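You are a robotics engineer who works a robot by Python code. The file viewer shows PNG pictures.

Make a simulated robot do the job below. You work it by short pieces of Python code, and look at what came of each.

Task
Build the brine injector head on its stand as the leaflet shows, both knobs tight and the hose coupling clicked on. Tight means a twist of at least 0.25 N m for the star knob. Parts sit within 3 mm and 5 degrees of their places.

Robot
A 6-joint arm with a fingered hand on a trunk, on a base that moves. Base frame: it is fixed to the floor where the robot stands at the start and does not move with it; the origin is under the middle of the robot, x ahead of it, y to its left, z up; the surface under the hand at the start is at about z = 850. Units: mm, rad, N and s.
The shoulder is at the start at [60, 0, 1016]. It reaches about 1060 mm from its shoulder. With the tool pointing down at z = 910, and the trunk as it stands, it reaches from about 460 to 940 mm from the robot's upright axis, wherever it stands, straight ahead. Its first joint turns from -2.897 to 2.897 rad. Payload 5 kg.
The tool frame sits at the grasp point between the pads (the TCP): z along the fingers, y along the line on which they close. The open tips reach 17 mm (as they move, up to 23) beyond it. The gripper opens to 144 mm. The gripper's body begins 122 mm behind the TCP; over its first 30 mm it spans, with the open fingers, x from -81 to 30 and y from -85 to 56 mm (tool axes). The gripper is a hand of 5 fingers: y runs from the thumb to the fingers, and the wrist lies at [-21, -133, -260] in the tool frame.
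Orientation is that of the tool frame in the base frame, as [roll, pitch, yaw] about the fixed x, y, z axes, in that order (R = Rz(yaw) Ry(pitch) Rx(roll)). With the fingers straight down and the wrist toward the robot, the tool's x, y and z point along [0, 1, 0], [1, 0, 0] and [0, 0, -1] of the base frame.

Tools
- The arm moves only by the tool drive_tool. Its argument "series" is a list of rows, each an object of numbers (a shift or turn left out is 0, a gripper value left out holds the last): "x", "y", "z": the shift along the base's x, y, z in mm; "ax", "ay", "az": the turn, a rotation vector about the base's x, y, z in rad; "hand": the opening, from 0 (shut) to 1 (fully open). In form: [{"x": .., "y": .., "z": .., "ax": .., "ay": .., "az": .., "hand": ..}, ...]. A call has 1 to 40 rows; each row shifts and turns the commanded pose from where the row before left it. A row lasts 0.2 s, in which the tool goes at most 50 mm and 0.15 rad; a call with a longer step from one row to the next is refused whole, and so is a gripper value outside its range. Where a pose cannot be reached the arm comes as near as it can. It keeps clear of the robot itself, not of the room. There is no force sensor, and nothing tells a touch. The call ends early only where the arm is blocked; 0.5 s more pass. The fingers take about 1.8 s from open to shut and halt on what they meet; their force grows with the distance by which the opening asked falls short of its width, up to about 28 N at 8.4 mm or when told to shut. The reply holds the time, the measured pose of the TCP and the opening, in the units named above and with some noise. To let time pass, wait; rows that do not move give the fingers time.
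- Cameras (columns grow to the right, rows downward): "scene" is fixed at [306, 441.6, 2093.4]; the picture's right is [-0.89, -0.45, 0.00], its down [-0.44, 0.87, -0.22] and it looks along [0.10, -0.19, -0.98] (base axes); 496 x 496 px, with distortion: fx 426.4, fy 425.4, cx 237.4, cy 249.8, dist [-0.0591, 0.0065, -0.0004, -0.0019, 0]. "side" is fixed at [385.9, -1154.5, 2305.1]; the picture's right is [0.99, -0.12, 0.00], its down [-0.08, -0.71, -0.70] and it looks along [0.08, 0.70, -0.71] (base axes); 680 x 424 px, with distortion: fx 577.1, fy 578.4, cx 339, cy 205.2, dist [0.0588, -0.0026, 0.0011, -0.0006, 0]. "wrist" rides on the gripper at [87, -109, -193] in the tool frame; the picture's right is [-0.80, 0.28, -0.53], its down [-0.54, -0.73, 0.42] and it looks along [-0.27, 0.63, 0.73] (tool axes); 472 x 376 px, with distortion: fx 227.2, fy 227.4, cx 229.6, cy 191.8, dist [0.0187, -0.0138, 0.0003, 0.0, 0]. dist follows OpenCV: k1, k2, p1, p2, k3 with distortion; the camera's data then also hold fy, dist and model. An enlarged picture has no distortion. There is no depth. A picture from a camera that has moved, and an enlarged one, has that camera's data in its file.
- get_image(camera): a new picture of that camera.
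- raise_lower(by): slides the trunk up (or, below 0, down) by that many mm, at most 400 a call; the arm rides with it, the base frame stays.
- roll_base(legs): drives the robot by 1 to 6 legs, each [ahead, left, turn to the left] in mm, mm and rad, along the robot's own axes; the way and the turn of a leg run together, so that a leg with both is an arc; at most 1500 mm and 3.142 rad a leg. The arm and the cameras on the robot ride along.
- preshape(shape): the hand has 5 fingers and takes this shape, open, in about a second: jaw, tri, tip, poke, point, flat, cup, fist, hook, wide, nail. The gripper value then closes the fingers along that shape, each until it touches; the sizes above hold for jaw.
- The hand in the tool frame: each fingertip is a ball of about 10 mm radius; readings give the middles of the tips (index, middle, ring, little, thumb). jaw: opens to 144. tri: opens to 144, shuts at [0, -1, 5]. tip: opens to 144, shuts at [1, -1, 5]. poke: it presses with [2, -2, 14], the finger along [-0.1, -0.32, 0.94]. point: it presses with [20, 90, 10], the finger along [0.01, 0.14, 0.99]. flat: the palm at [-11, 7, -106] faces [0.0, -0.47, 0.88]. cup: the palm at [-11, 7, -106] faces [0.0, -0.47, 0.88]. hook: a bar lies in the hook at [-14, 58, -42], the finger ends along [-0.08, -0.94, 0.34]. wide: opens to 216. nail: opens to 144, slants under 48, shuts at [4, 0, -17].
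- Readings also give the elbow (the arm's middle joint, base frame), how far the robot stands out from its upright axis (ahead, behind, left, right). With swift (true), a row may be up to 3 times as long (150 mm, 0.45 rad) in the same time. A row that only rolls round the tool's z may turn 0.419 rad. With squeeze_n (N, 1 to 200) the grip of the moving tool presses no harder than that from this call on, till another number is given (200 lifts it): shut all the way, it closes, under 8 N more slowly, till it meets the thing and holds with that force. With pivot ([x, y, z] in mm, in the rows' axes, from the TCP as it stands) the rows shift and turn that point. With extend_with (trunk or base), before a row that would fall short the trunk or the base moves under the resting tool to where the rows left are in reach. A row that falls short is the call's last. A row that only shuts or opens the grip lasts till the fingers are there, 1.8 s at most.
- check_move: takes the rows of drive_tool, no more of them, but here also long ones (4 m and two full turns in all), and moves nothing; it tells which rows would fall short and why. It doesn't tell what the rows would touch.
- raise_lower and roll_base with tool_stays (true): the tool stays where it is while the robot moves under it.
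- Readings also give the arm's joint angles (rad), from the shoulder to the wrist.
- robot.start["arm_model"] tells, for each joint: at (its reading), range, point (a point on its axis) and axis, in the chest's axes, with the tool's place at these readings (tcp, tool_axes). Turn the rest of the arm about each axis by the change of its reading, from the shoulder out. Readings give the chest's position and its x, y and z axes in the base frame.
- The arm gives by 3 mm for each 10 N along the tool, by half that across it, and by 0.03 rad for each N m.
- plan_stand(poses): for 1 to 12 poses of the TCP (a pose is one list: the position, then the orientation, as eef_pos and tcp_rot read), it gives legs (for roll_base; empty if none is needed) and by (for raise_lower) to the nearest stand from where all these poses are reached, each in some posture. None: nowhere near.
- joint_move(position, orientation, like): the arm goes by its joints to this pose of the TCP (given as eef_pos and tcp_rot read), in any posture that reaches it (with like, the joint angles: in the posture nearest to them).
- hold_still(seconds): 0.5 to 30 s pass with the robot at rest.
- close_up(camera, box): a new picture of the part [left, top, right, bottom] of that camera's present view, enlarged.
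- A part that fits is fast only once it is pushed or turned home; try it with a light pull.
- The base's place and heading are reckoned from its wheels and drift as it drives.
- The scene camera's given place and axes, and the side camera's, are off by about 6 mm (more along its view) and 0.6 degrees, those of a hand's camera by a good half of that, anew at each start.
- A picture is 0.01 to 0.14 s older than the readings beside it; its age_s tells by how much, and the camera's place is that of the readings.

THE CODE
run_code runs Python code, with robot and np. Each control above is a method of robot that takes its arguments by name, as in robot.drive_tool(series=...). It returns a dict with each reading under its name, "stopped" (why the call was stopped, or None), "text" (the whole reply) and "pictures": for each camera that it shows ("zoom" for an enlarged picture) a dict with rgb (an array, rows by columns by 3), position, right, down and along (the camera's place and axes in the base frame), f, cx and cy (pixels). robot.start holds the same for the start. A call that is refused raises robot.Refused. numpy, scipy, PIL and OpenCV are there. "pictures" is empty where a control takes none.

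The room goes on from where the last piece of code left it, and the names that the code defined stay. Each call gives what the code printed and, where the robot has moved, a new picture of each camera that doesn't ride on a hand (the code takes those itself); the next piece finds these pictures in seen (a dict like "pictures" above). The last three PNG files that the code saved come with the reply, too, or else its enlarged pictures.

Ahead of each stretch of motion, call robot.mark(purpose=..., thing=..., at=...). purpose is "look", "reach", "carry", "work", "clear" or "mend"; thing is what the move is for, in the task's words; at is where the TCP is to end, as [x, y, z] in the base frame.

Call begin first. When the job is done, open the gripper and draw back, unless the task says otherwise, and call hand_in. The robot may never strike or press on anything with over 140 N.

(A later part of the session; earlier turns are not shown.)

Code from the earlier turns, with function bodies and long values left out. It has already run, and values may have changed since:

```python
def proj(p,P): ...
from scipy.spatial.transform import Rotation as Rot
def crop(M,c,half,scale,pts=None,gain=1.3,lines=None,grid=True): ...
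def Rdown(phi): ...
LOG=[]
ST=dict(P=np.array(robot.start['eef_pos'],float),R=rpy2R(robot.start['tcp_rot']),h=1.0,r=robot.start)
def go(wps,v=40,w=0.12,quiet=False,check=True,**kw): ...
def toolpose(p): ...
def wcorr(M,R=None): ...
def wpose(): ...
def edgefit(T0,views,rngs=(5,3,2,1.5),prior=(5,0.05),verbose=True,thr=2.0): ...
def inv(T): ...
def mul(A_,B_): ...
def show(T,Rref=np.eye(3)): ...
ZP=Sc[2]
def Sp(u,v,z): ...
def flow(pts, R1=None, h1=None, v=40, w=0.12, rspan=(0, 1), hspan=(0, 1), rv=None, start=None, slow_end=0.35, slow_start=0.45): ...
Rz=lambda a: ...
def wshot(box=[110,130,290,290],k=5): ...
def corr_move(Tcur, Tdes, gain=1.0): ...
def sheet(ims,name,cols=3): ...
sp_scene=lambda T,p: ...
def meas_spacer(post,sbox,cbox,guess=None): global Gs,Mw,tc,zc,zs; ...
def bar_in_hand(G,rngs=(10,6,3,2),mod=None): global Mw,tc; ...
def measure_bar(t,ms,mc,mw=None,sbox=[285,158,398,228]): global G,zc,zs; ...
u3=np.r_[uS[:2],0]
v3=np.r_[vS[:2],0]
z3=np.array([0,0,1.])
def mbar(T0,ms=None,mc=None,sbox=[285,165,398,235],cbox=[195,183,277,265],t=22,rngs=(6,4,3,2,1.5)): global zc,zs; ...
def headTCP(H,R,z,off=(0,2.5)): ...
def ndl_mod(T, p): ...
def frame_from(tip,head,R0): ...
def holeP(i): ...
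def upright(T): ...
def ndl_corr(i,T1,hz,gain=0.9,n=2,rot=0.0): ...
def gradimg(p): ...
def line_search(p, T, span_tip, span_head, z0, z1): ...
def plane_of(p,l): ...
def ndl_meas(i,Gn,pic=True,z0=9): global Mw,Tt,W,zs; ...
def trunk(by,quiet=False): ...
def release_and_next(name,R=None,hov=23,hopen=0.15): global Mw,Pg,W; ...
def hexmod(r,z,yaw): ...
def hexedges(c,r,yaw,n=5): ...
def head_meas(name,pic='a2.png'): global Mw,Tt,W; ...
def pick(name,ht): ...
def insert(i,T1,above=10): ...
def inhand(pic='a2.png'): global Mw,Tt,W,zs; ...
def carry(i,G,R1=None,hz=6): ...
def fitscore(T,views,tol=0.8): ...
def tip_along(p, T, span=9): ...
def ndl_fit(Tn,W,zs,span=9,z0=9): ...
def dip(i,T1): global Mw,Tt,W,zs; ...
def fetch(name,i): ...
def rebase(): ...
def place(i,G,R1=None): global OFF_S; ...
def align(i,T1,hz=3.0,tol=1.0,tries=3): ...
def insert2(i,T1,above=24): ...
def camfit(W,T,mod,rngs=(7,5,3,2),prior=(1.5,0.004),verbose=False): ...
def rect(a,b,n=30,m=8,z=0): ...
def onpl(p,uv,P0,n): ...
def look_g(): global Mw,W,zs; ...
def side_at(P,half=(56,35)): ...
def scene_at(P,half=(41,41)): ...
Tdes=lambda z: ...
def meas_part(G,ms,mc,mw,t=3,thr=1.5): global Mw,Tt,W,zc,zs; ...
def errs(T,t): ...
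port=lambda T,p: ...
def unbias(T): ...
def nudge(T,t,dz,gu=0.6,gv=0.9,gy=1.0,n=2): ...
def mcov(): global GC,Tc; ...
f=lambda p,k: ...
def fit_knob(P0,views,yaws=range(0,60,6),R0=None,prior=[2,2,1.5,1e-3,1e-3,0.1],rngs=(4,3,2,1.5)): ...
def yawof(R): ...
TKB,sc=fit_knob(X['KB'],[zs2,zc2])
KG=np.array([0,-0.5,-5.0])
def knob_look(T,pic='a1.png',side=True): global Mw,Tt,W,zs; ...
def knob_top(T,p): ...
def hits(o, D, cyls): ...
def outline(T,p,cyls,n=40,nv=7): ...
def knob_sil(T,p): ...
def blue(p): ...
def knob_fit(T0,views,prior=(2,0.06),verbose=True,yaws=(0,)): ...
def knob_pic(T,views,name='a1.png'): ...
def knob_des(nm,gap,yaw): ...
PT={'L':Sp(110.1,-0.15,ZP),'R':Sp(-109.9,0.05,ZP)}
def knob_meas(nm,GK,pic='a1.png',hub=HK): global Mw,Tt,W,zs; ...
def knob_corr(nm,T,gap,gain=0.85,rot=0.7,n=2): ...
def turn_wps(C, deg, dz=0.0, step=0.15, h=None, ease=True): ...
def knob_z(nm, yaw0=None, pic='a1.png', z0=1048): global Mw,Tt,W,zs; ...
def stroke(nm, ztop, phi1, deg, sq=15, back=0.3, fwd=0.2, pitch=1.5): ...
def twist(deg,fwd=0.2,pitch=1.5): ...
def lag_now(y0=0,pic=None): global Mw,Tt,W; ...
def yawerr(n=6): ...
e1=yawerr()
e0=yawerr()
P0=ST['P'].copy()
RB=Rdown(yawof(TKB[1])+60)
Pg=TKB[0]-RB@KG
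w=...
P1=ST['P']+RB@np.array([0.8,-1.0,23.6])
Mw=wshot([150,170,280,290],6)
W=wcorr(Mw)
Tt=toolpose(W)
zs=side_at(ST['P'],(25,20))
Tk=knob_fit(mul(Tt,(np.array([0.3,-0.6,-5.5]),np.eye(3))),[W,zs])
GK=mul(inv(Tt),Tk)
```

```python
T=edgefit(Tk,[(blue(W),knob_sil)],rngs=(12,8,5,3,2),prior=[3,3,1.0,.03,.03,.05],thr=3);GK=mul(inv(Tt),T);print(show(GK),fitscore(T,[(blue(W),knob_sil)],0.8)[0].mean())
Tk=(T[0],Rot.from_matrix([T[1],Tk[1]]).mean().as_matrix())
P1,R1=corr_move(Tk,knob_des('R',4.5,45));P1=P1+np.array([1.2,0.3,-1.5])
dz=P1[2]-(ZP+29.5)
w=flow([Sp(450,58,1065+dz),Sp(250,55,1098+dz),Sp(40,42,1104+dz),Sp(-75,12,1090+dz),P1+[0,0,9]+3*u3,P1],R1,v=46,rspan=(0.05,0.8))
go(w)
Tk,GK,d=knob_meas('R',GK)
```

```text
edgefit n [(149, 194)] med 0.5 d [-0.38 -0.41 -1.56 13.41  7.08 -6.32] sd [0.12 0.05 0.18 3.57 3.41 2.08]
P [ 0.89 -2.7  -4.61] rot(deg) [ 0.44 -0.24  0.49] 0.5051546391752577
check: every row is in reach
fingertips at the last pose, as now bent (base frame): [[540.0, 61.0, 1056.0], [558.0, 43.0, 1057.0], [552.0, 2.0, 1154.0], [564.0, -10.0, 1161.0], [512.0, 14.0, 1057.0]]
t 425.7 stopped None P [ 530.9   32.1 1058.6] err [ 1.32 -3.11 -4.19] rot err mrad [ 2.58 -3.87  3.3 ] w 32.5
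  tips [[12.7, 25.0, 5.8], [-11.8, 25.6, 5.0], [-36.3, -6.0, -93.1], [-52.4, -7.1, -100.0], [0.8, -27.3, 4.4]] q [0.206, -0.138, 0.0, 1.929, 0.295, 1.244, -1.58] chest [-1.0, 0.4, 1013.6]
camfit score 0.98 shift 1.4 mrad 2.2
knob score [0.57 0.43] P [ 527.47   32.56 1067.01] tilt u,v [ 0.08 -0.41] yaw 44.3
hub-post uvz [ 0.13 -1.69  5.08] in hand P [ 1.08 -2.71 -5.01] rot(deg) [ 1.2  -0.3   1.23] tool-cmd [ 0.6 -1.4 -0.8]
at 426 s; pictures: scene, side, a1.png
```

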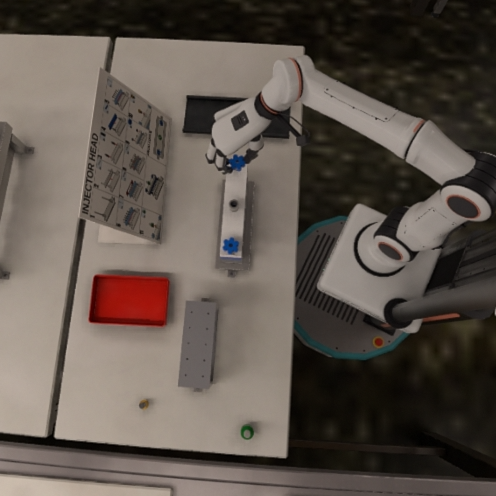

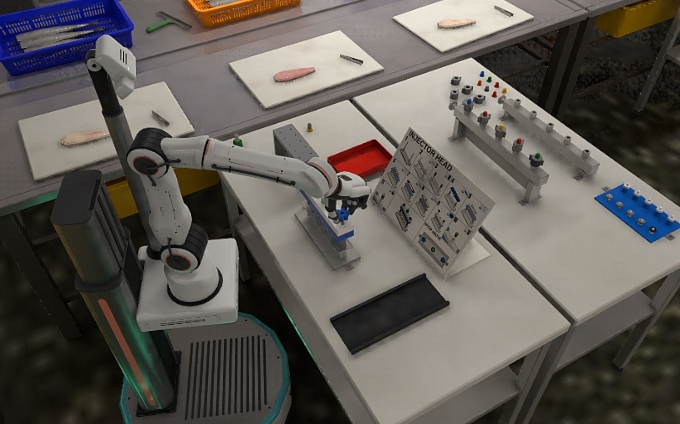

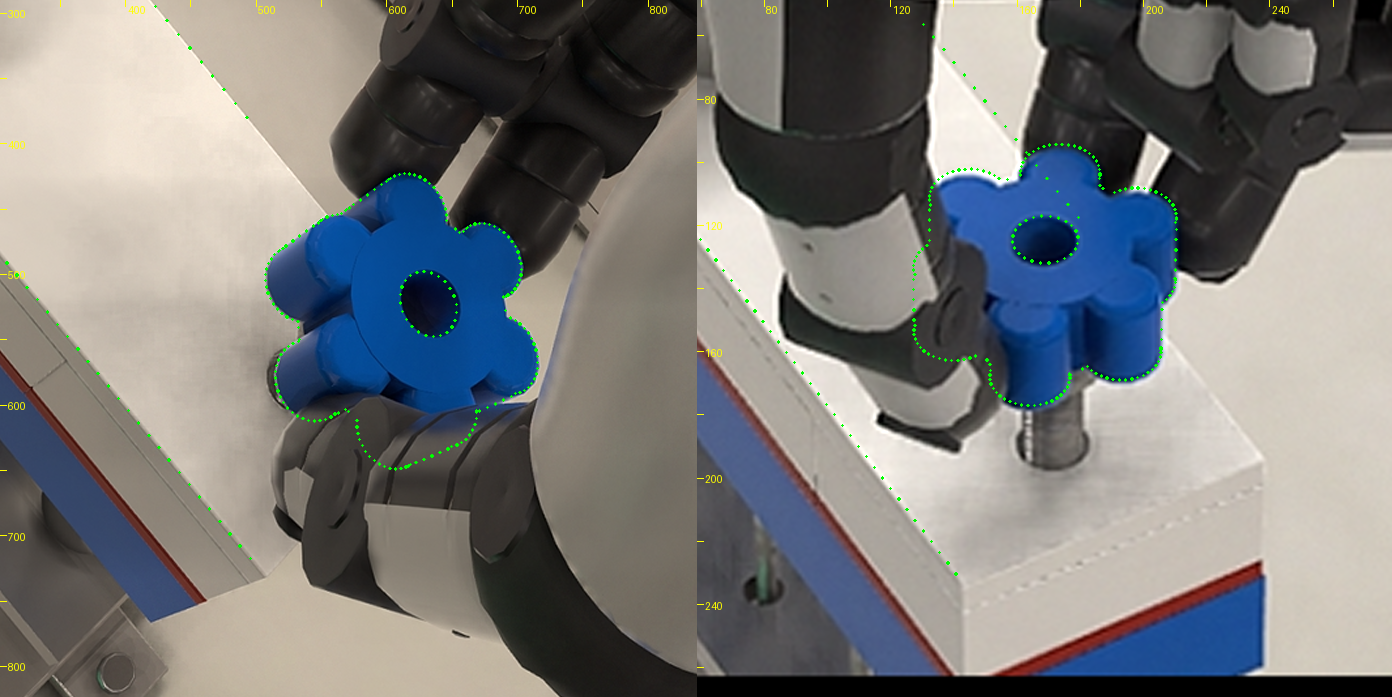

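```python
go([dict(P=ST['P']+1.1*v3+0.1*u3-2.3*z3,n=2)],quiet=True)
Tk,GK,d=knob_meas('R',GK)
if np.hypot(*d[:2])<1.05:
    trunk(-(d[2]+5));Tk,GK,d=knob_meas('R',GK)
```

```text
camfit score 0.99 shift 1.7 mrad 1.4
knob score [0.56 0.4 ] P [ 528.85   33.44 1065.07] tilt u,v [-0.01 -0.67] yaw 44.3
hub-post uvz [ 0.36 -0.18  3.15] in hand P [ 1.1  -2.75 -5.08] rot(deg) [ 1.29 -0.17  1.21] tool-cmd [ 1.  -1.  -0.5]
t 427.1 stopped None P [ 530.8   33.4 1052.3] err [ 0.24 -2.32 -0.05] rot err mrad [-0.26 -2.47  2.33] w 29.9
  tips [[11.4, 24.7, 5.7], [-13.0, 25.7, 6.2], [-36.3, -6.0, -93.1], [-52.4, -7.1, -100.0], [0.8, -27.3, 4.4]] q [0.201, -0.134, 0.0, 1.932, 0.297, 1.234, -1.574] chest [0.7, 0.1, 1005.8]
camfit score 0.99 shift 1.4 mrad 1.3
knob score [0.57 0.48] P [ 528.64   33.24 1056.75] tilt u,v [-0.23 -1.07] yaw 43.5
hub-post uvz [ 0.17 -0.64 -5.17] in hand P [ 0.9  -2.71 -4.61] rot(deg) [ 1.8  -0.25  1.97] tool-cmd [ 0.6 -1.1 -0.2]
at 427 s; pictures: scene, side, a1.png
```

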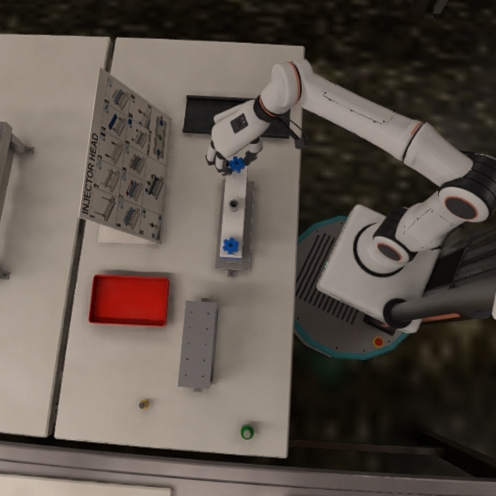

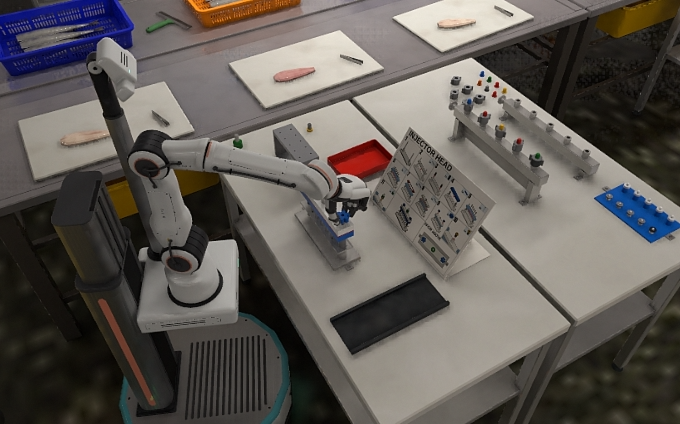

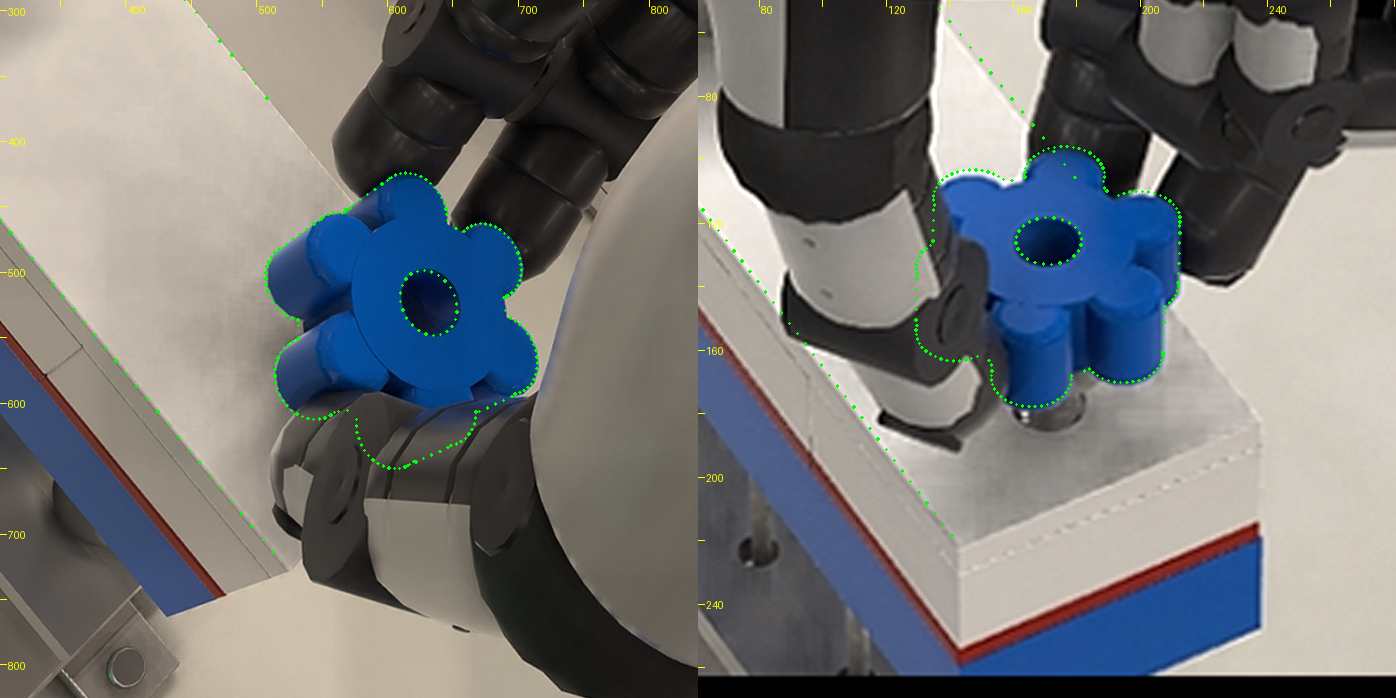

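```python
print(ST['P'],yawof(ST['R']),ST['h'],ST['mP'],ST['phi'])
print(GK)
print(ST['r'].keys())
```

```text
[ 530.56   35.72 1052.35] 45.306051290587554 0.0 [ 530.8   33.4 1052.3] -70.0
(array([ 0.9 , -2.71, -4.61]), array([[ 1.  , -0.03, -0.  ],
       [ 0.03,  1.  , -0.03],
       [ 0.  ,  0.03,  1.  ]]))
dict_keys(['stopped', 'text', 't', 'eef_pos', 'tcp_rot', 'width', 'shape', 'fingertips', 'joint angles', 'elbow', 'trunk travel left (down, up)', 'robot x, y, heading', 'stands out', 'chest position', 'chest axes', 'pictures'])
at 427 s; pictures: none, as the robot has not moved
```

```python
robot.mark(purpose='carry',thing='second knob onto the right post',at=(ST['P']-[0,0,9.0]).tolist())
trunk(-9.0)
Tk,GK,d=knob_meas('R',GK)
print(show(Tk))
```

```text
t 427.7 stopped None P [ 531.9   33.5 1045.4] err [ 1.34 -2.22  2.05] rot err mrad [-1.66 -5.31  1.32] w 29.6
  tips [[11.4, 24.7, 5.7], [-13.0, 25.7, 6.2], [-36.3, -6.0, -93.1], [-52.4, -7.1, -100.0], [0.8, -27.3, 4.4]] q [0.202, -0.136, 0.0, 1.927, 0.295, 1.237, -1.574] chest [-0.5, -0.2, 998.9]
camfit score 0.98 shift 1.1 mrad 2.6
knob score [0.55 0.47] P [ 528.93   32.57 1051.33] tilt u,v [ 0.42 -1.34] yaw 43.4
hub-post uvz [ -0.28  -0.75 -10.59] in hand P [ 0.68 -3.01 -5.  ] rot(deg) [1.89 0.57 2.03] tool-cmd [ 1.  -1.4  3. ]
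P [ 528.93   32.57 1051.33] rot(deg) [ -70.67 -164.2     1.05]
at 428 s; pictures: scene, side, a1.png
```

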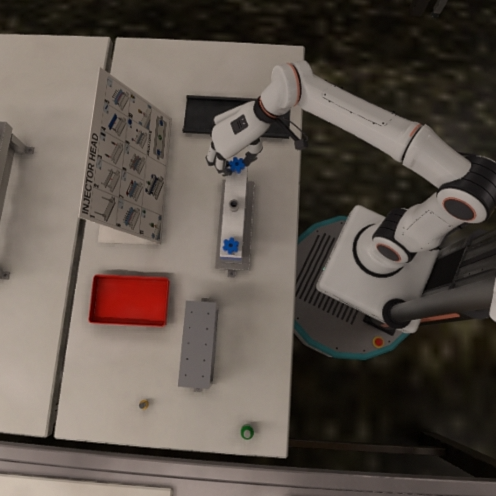

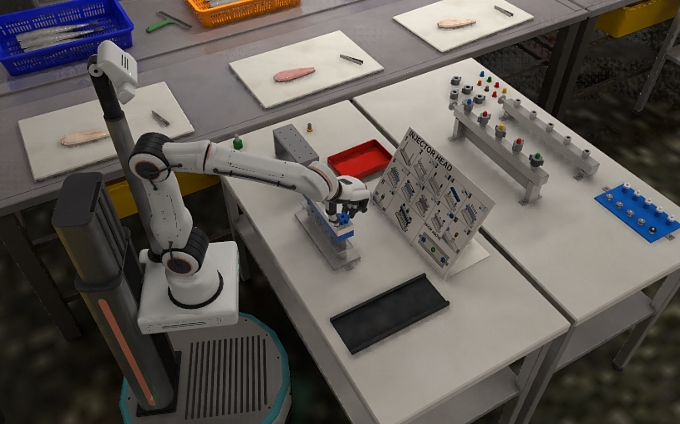

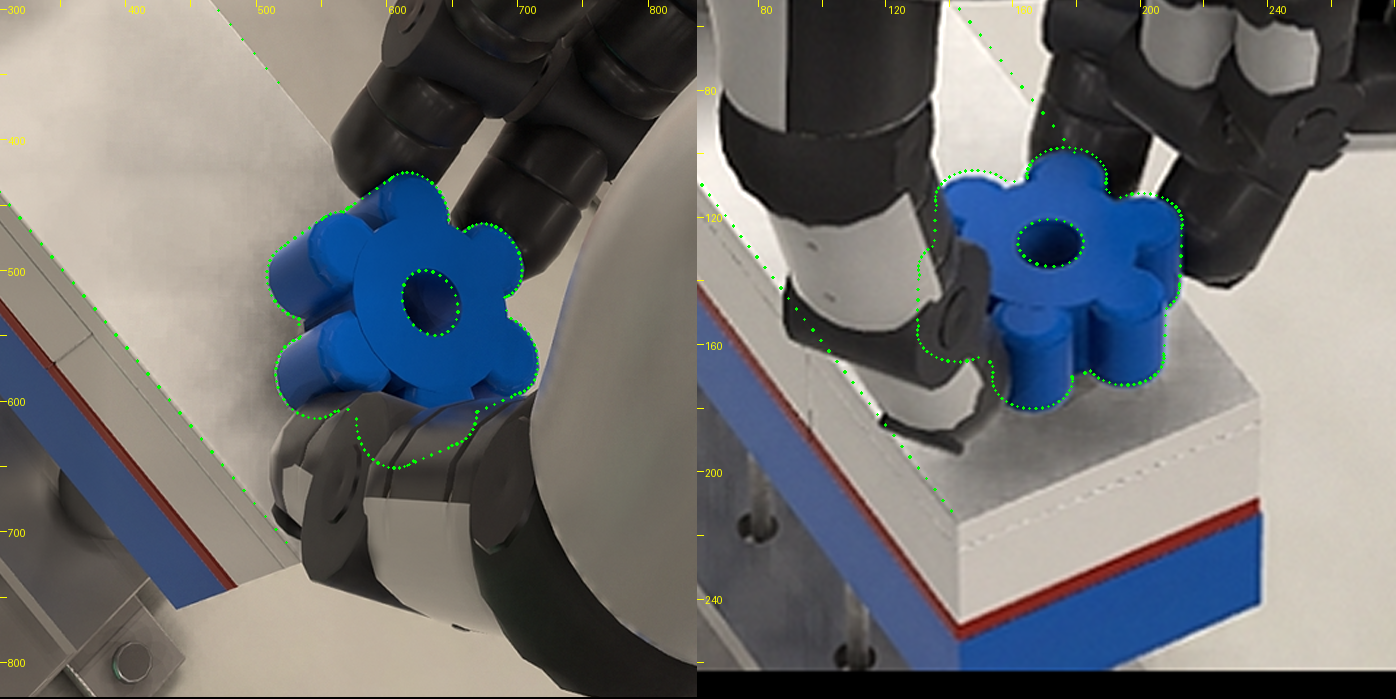

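```python
robot.mark(purpose='work',thing='screw the right knob on',at=ST['P'].tolist())
C=ST['P']+ST['R']@GK[0]
go(turn_wps(C,-180,dz=0.3))
ST['phi']=yawof(ST['R']);print(ST['phi'])
T,G=knob_z('R')
```

```text
check: every row is in reach
fingertips at the last pose, as now bent (base frame): [[518.0, 5.0, 1036.0], [500.0, 22.0, 1036.0], [506.0, 62.0, 1134.0], [494.0, 75.0, 1141.0], [547.0, 50.0, 1037.0]]
t 432.6 stopped None P [ 528.6   29.8 1043.7] err [ 3.24 -2.44  0.05] rot err mrad [-0.4  -3.9   2.97] w 32.8
  tips [[13.6, 23.7, 4.8], [-13.1, 23.9, 6.3], [-36.3, -6.0, -93.1], [-52.4, -7.1, -100.0], [-0.1, -29.0, 3.4]] q [-0.26, 0.332, 0.0, 1.379, -1.443, 2.627, 1.475] chest [0.7, 1.3, 999.1]
-134.69394870941244
wrist score 0.54 in hand P [ 1.29 -3.5  -5.81] rot(deg) [1.44 0.45 0.42] tool-cmd [ 2.9 -2.   0.1] knob-post [ 2.7 -1.1 12.6]
side score 0.42 top z 1049.56 yaw -134.7
at 433 s; pictures: scene, side, a1.png
```

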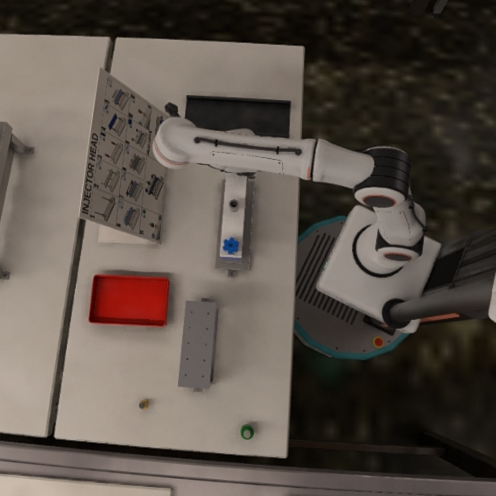

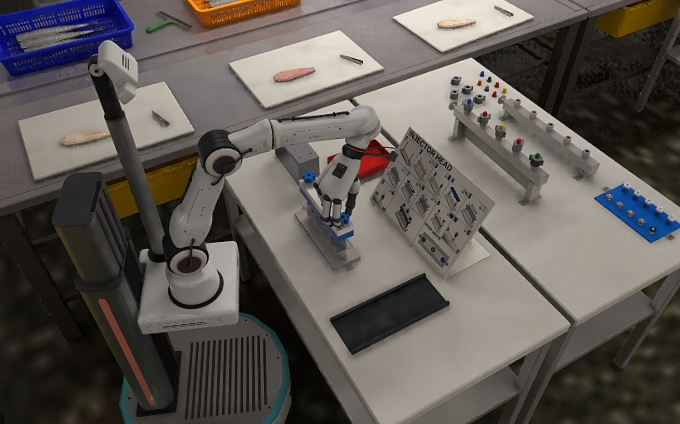

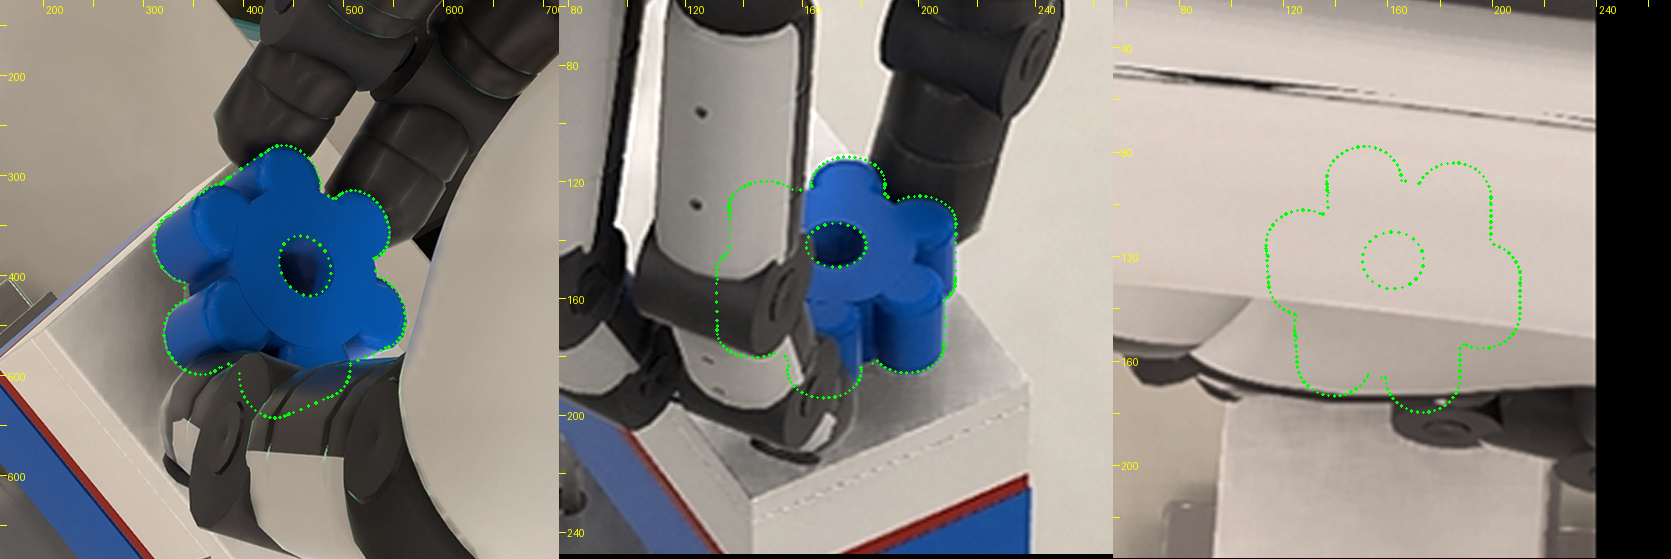

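```python
zt=1049.6
for i in range(2):
    stroke('R',zt,105.3,240); zt-=1.0
T,G=knob_z('R')
```

```text
gripped 439.9 33.4 [[13.1, 24.3, 5.4], [-13.2, 26.1, 4.9], [-0.5, -29.0, 3.7]] [ 1.6 -0.3 -2.6]
turned to -134.7 t 444.7 None 32.3 [[13.1, 24.3, 5.4], [-12.6, 25.2, 4.5], [0.9, -28.2, 4.3]] [ 2.8 -2.5 -1.4] rot err [-3.2 -1.  -2.8]
gripped 451.9 34.9 [[11.6, 25.9, 5.3], [-12.8, 26.0, 5.7], [0.1, -27.8, 3.8]] [ 1.5 -1.6 -1.2]
turned to -134.7 t 456.6 None 32.5 [[12.8, 24.9, 5.0], [-12.0, 24.5, 4.6], [0.9, -28.4, 4.1]] [ 3.3 -4.4  0.1] rot err [-4.  -0.3  0.2]
wrist score 0.56 in hand P [-0.11 -2.6  -4.15] rot(deg) [0.92 0.93 3.99] tool-cmd [ 2.7 -4.8 -0.1] knob-post [ 3.4 -1.4 10.5]
side score 0.37 top z 1047.44 yaw -138.3
at 457 s; pictures: scene, side, a1.png
```

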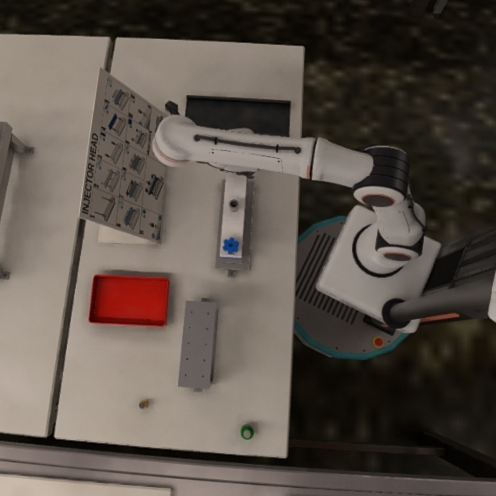

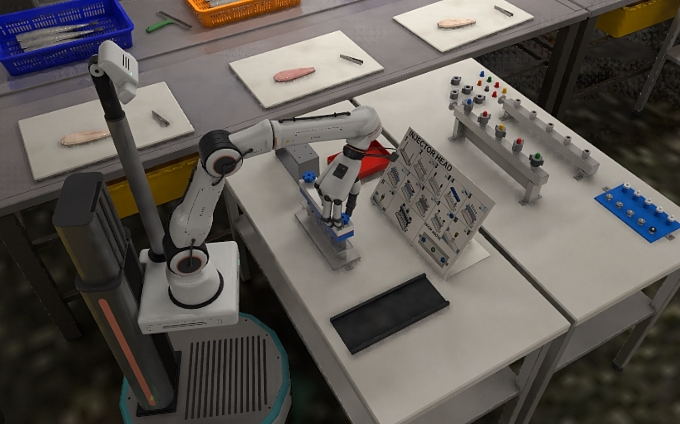

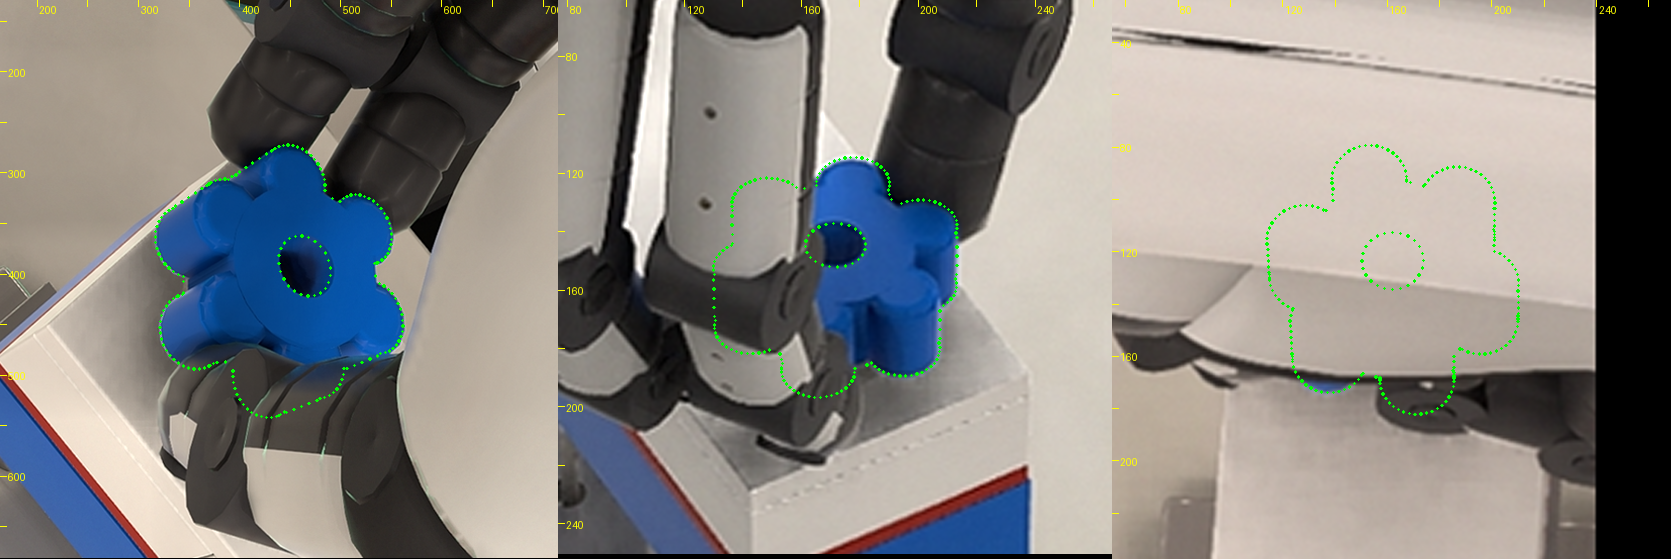

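```python
zt=1047.5
for i in range(2):
    stroke('R',zt,104.0,240); zt-=1.0
T,G=knob_z('R')
```

```text
gripped 464.0 31.7 [[12.6, 24.3, 6.5], [-12.0, 25.3, 6.4], [0.2, -29.1, 4.0]] [ 0.9 -0.5 -1.2]
turned to -136.0 t 468.9 None 30.6 [[12.1, 25.1, 6.6], [-12.0, 25.3, 6.4], [1.9, -28.3, 3.2]] [ 2.4 -4.4  1.2] rot err [-2.5 -0.2 -1.2]
gripped 475.6 32.9 [[11.8, 24.6, 6.1], [-12.0, 26.9, 5.0], [0.1, -27.6, 4.1]] [-0.3 -1.1  0.8]
turned to -136.0 t 480.7 None 30.6 [[13.3, 22.7, 5.0], [-12.6, 25.1, 5.8], [0.9, -27.5, 4.6]] [ 2.9 -4.7  1. ] rot err [-4.  -3.  -4.2]
wrist score 0.27 in hand P [-2.3   1.57  2.45] rot(deg) [-0.7  -0.64 -0.11] tool-cmd [ 2.1 -5.2  0.9] knob-post [-1.6 -3.1  2.8]
side score 0.33 top z 1045.74 yaw -144.4
at 481 s; pictures: scene, side, a1.png
```

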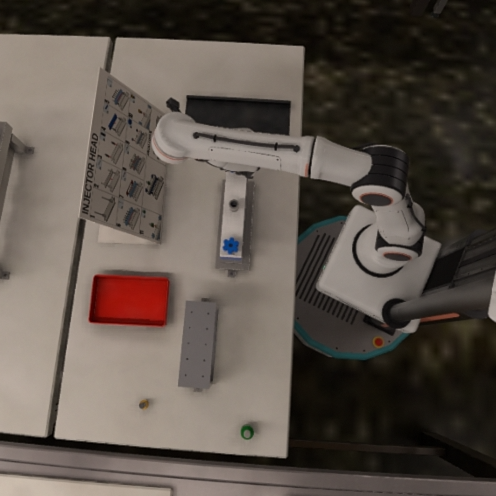

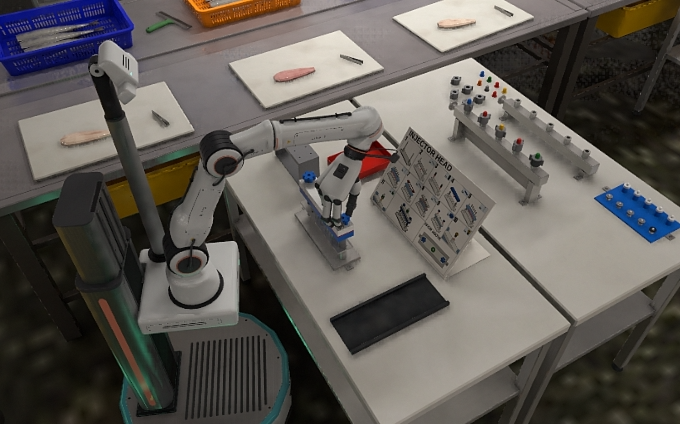

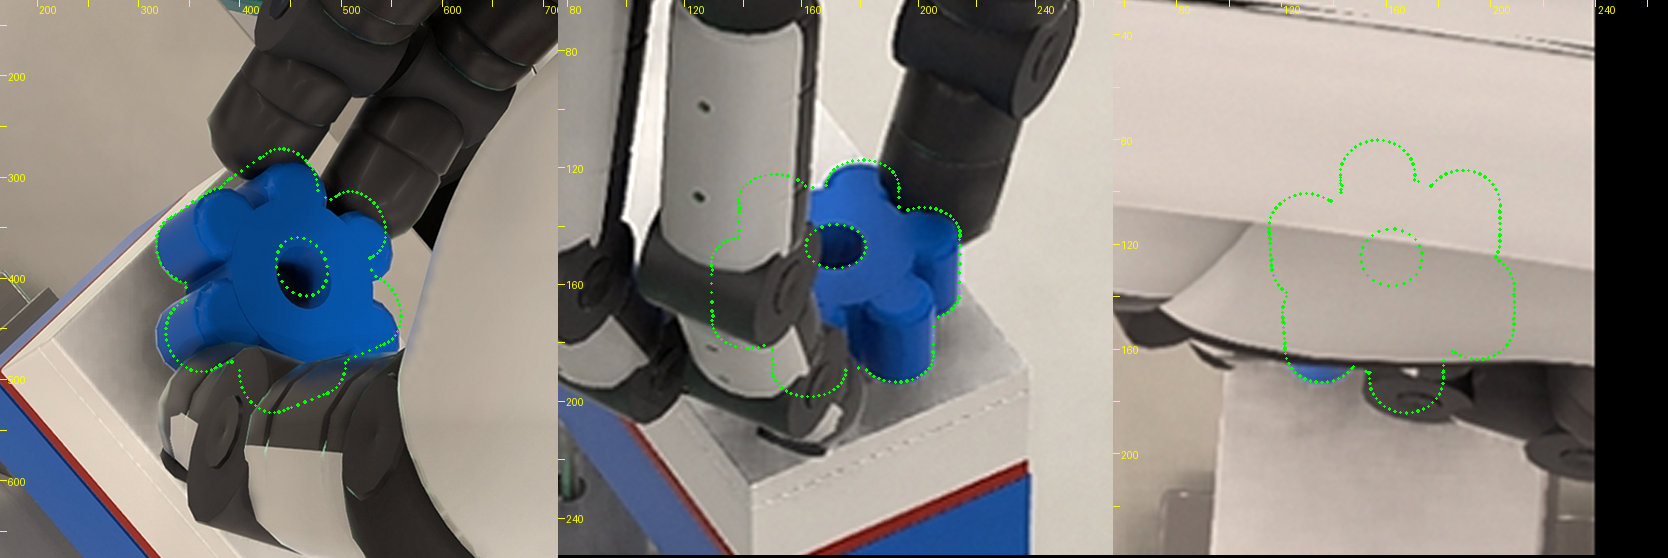

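```python
def knob_inhand(pic='a1.png'):
    global Mw,W,Tt
    Mw=wshot([150,170,280,290],6);W=wcorr(Mw);Tt=toolpose(W);best=None
    for z in (-5,-3,-1):
      for x in (-2,0.5):
        for y in (-20,-12,-4,4,12):
            T=edgefit((Tt[0]+Tt[1]@np.array([x,-2.,z]),Tt[1]@Rz(y)),[(blue(W),knob_sil)],rngs=(14,8,5,3,2),prior=[3,3,2.0,.005,.005,.15],thr=3,verbose=False);sc=fitscore(T,[(blue(W),knob_sil)],1.0)[0].mean()
            if best is None or sc>best[0]: best=(sc,T)
    G=mul(inv(Tt),best[1]);print('score',round(best[0],2),'in hand',show(G),'knob yaw',round(yawof(best[1][1]),1),'top',best[1][0].round(1),'tool-cmd',(Tt[0]-ST['P']).round(1))
    p=W;T=best[1];k=p['f']/np.linalg.norm(T[0]-p['position']);Pm,_=knob_sil(T,p)
    sheet([crop(p,proj(p,T[0]+8*T[1][:,2])[0],int(48*k),700/(96*k),pts=proj(p,T[0]+Pm@T[1].T),gain=1.4)],pic)
    return T,G
T,G=knob_inhand()
print(PT['R'],ST['P'],ST['mP'])
for l in LOG[-12:]: print((l['P']-l['cP']).round(1))
```

```text
score 0.56 in hand P [-1.15 -2.59 -1.59] rot(deg) [0.95 0.73 7.53] knob yaw -143.7 top [ 531.1   32.  1043.8] tool-cmd [ 2.1 -5.2  0.9]
[ 528.9    33.06 1036.93] [ 527.9    34.56 1041.3 ] [ 530.8   29.9 1042.3]
[ 1.5 -0.3 -2.1]
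[ 1.6 -0.3 -2.6]
[ 2.8 -2.5 -1.4]
[ 1.3 -1.5 -0.7]
[ 1.5 -1.6 -1.2]
[ 3.3 -4.4  0.1]
[ 3.6 -1.2  0. ]
[ 0.9 -0.5 -1.2]
[ 2.4 -4.4  1.2]
[ 2.2 -2.   0.6]
[-0.3 -1.1  0.8]
[ 2.9 -4.7  1. ]
at 481 s; pictures: a1.png
```

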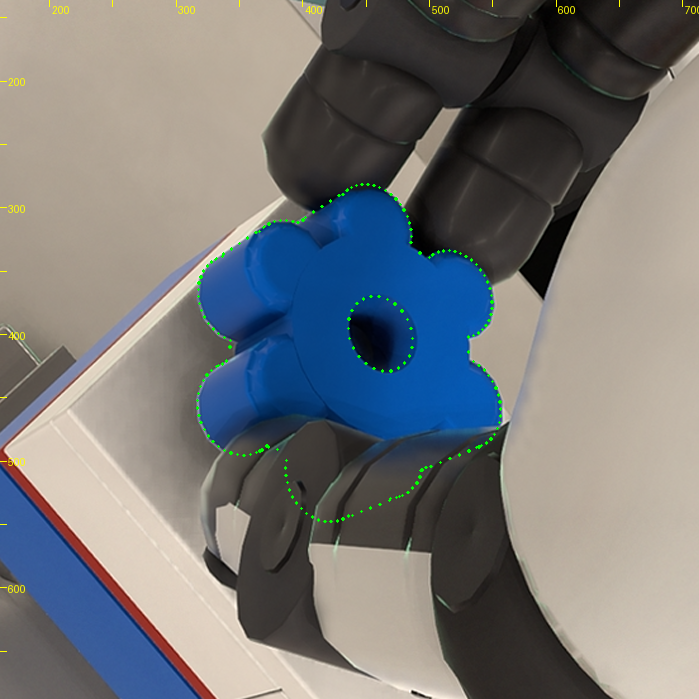

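```python
OFFK=np.array([1.3,-2.6,1.8])
stroke('R',1045.5,100.0,236)
T,G=knob_inhand()
```

```text
gripped 488.4 31.4 [[12.0, 23.6, 5.4], [-12.8, 23.9, 5.1], [-0.1, -28.5, 3.9]] [ 0.3 -1.7  1.5]
turned to -136.0 t 493.2 None 30.2 [[13.4, 24.2, 5.8], [-12.3, 24.8, 5.9], [2.0, -27.2, 4.0]] [ 3.4 -4.2  3.9] rot err [-11.1  -1.5  -4.2]
score 0.59 in hand P [ 0.1  -2.14 -3.59] rot(deg) [1.19 0.28 7.71] knob yaw -144.0 top [ 532.6   33.4 1043.3] tool-cmd [ 3.4 -3.7  2. ]
at 493 s; pictures: scene, side, a1.png
```

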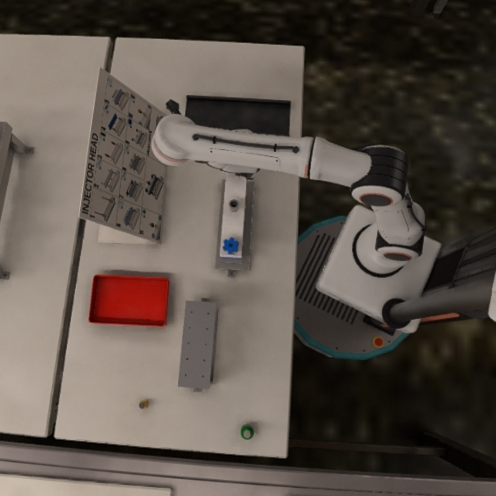

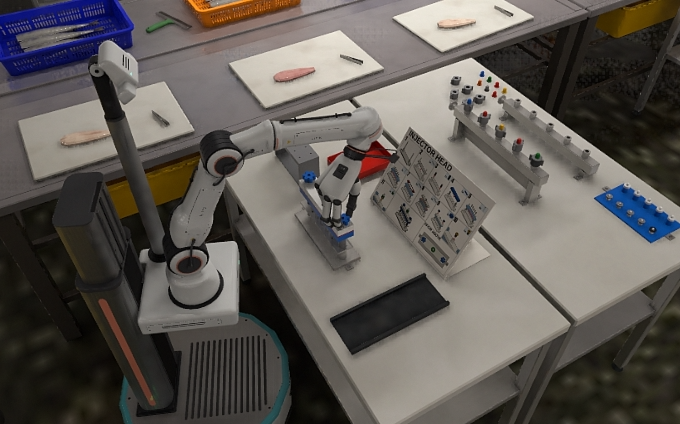

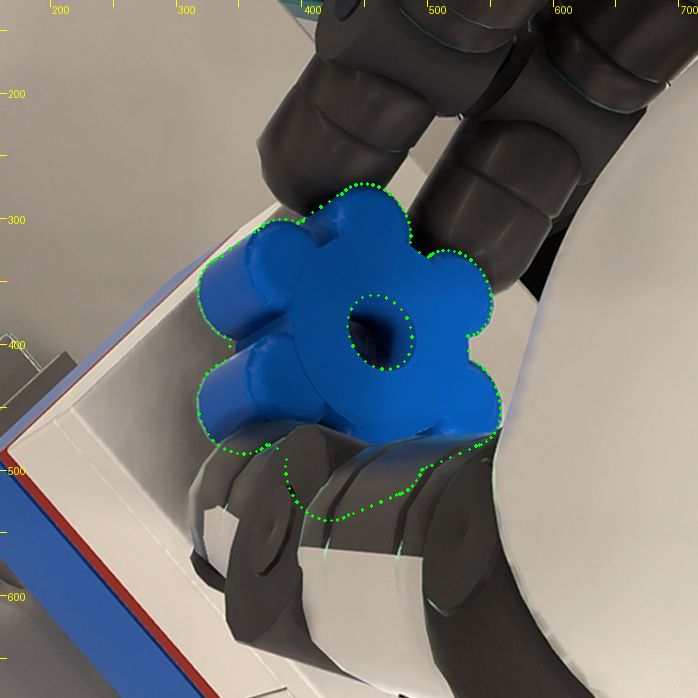

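```python
OFFK=np.array([1.3,-2.6,3.0])
robot.mark(purpose='work',thing='tighten the right knob',at=(np.r_[PT['R'][:2],1039.5]).tolist())
stroke('R',1044.5,98.0,0,sq=22)
y0=lag_now(0,'a1.png');print('free yawerr',yawerr())
twist(100)
y1=lag_now(y0,'a2.png');print('yawerr',yawerr())
```

```text
gripped 500.3 31.4 [[11.7, 23.9, 6.0], [-12.6, 23.9, 6.4], [1.0, -30.3, 4.5]] [1.  0.4 2.8]
   knob in hand [-1.3 -4.3 -5. ] turn 2.5 score 0.57 knob yaw 95.2 hand yaw err mrad -5.3
free yawerr -5.321040471905145
turned to -2.0 t 502.8 None 29.1 [[13.2, 24.5, 6.0], [-12.9, 26.5, 5.7], [-0.6, -26.8, 3.4]] [ 5.2 -1.8  3. ] rot err [ 0.8 -5.6 -7.9]
   knob in hand [-1.6 -2.1 -5.1] turn 3.1 score 0.6 knob yaw -5.4 hand yaw err mrad -5.8
yawerr -5.790373949176207
at 503 s; pictures: scene, side, a1.png, a2.png
```

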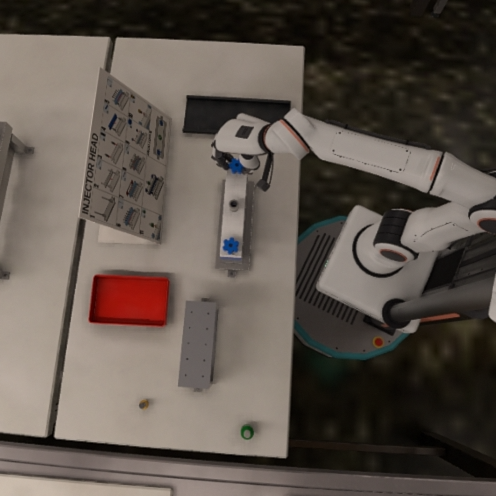

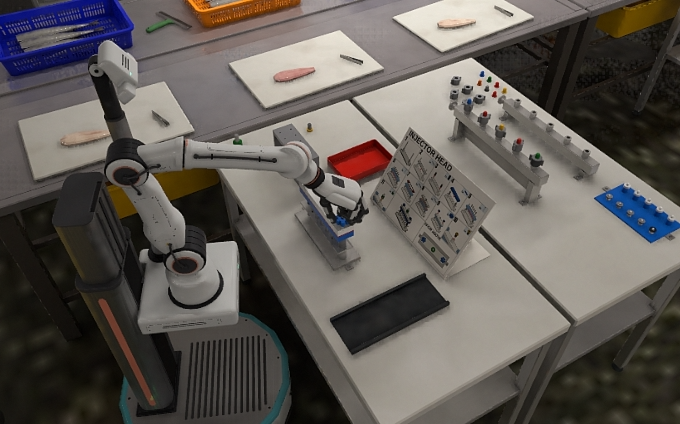

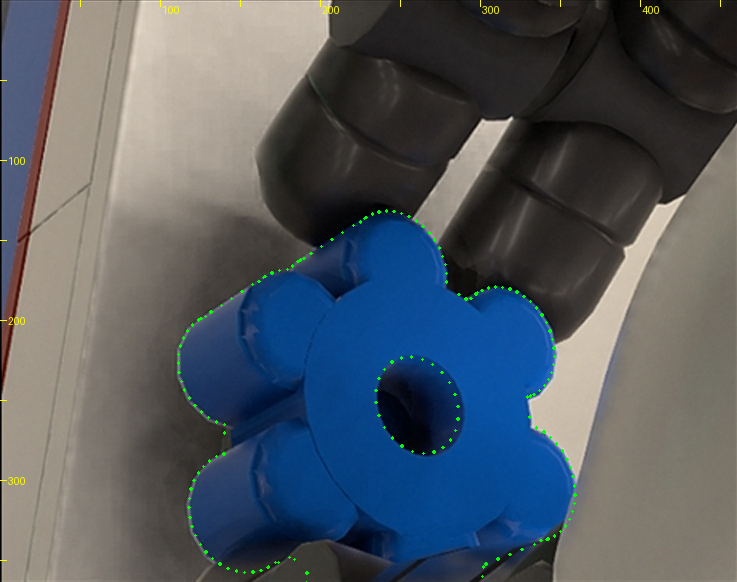

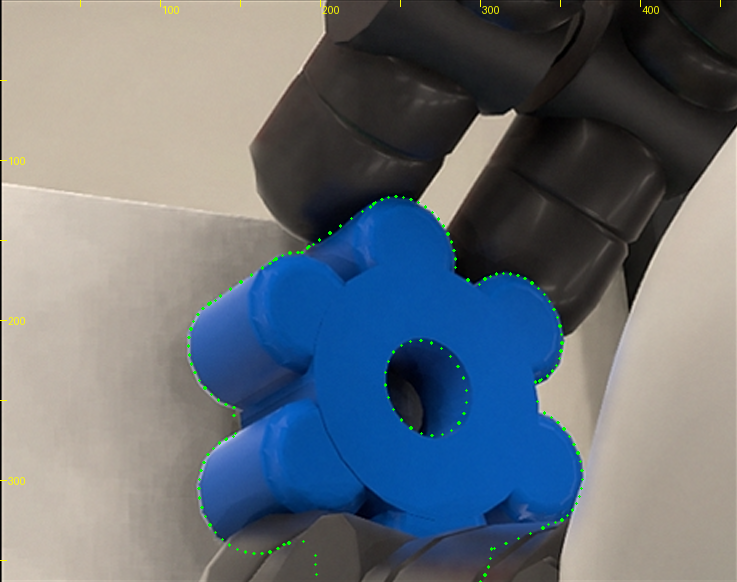

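```python
twist(40)
y1=lag_now(y1,'a2.png');print('yawerr',yawerr())
```

```text
turned to -42.0 t 504.2 None 29.4 [[13.2, 24.5, 6.0], [-12.0, 26.9, 5.8], [-3.7, -25.2, 3.9]] [4.4 0.1 2.2] rot err [ -2.7 -10.5   8.2]
   knob in hand [-1.8 -1.2 -5.1] turn -2.2 score 0.65 knob yaw -39.3 hand yaw err mrad 8.9
yawerr 8.867275854943005
at 504 s; pictures: scene, side, a2.png
```

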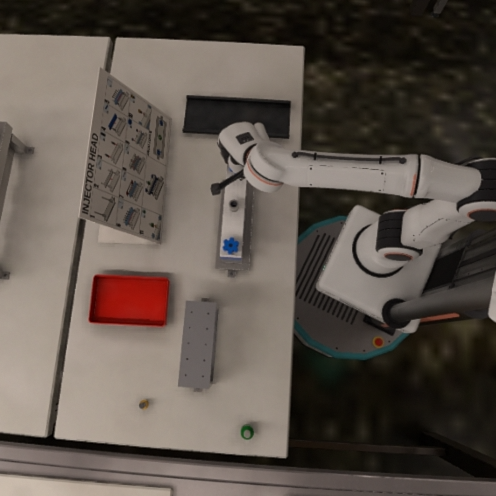

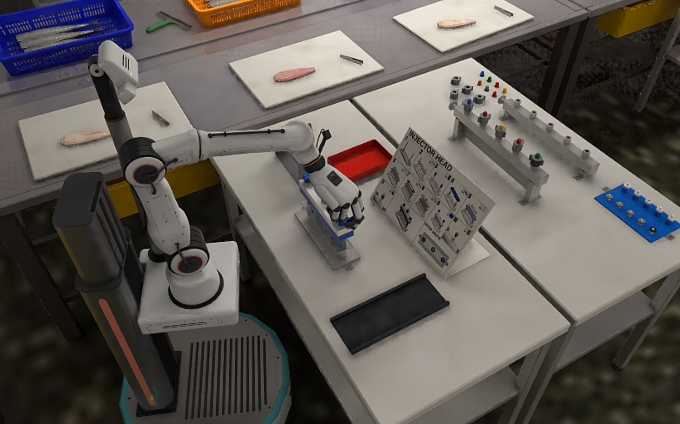

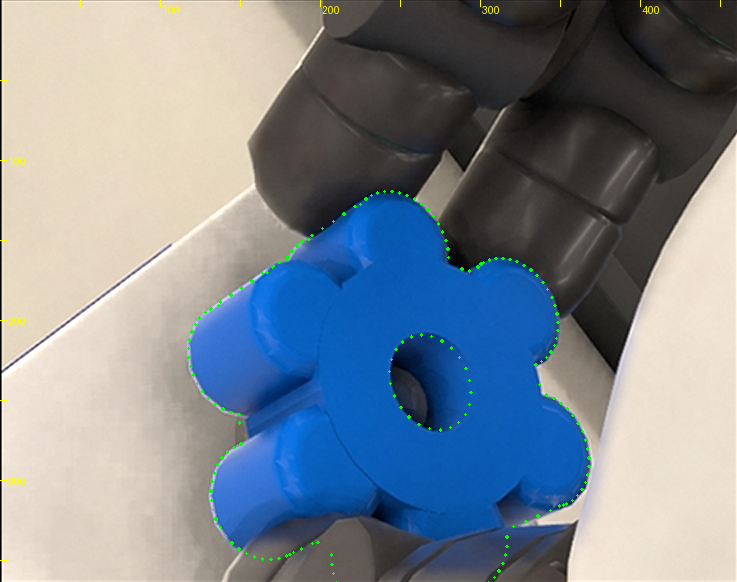

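```python
twist(12)
y1=lag_now(y1,'a2.png');yl=yawerr();print('yawerr',yl)
```

```text
turned to -54.0 t 505.3 None 29.4 [[13.2, 24.5, 6.0], [-13.0, 26.8, 5.9], [-2.3, -25.7, 3.1]] [ 4.6 -0.4  2.3] rot err [-5.5 -5.3 13.7]
   knob in hand [-1.5 -1.2 -4.9] turn -1.7 score 0.63 knob yaw -51.5 hand yaw err mrad 14.5
yawerr 14.479799918903552
at 505 s; pictures: scene, side, a2.png
```

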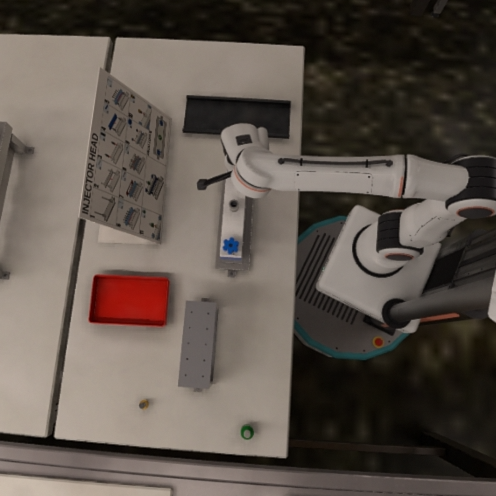

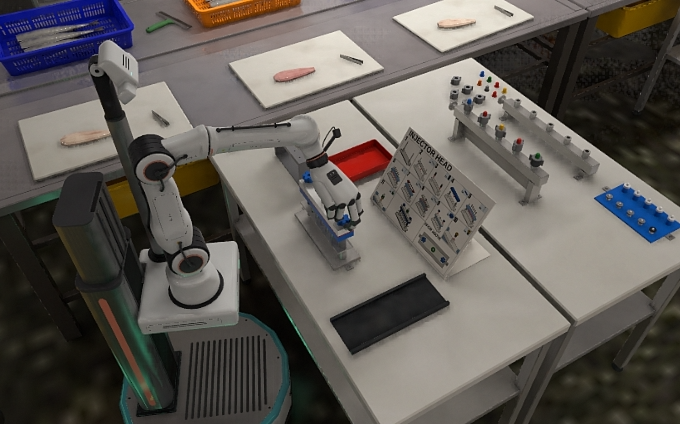

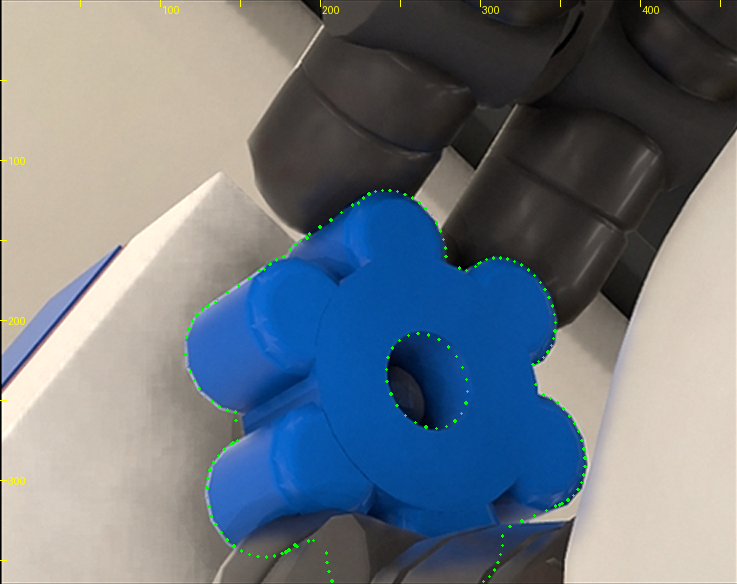

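```python
twist(15)
y1=lag_now(y1,'a2.png');yl=yawerr();print('yawerr',yl)
```

```text
turned to -69.0 t 506.3 None 28.9 [[13.2, 24.5, 6.0], [-12.7, 26.7, 5.8], [-3.3, -27.3, 4.5]] [ 6.6 -2.   3.3] rot err [-7.1 -8.2 24.5]
   knob in hand [-1.7 -1.2 -4.7] turn -4.6 score 0.64 knob yaw -63.0 hand yaw err mrad 24.4
yawerr 24.370754470461893
at 506 s; pictures: scene, side, a2.png
```

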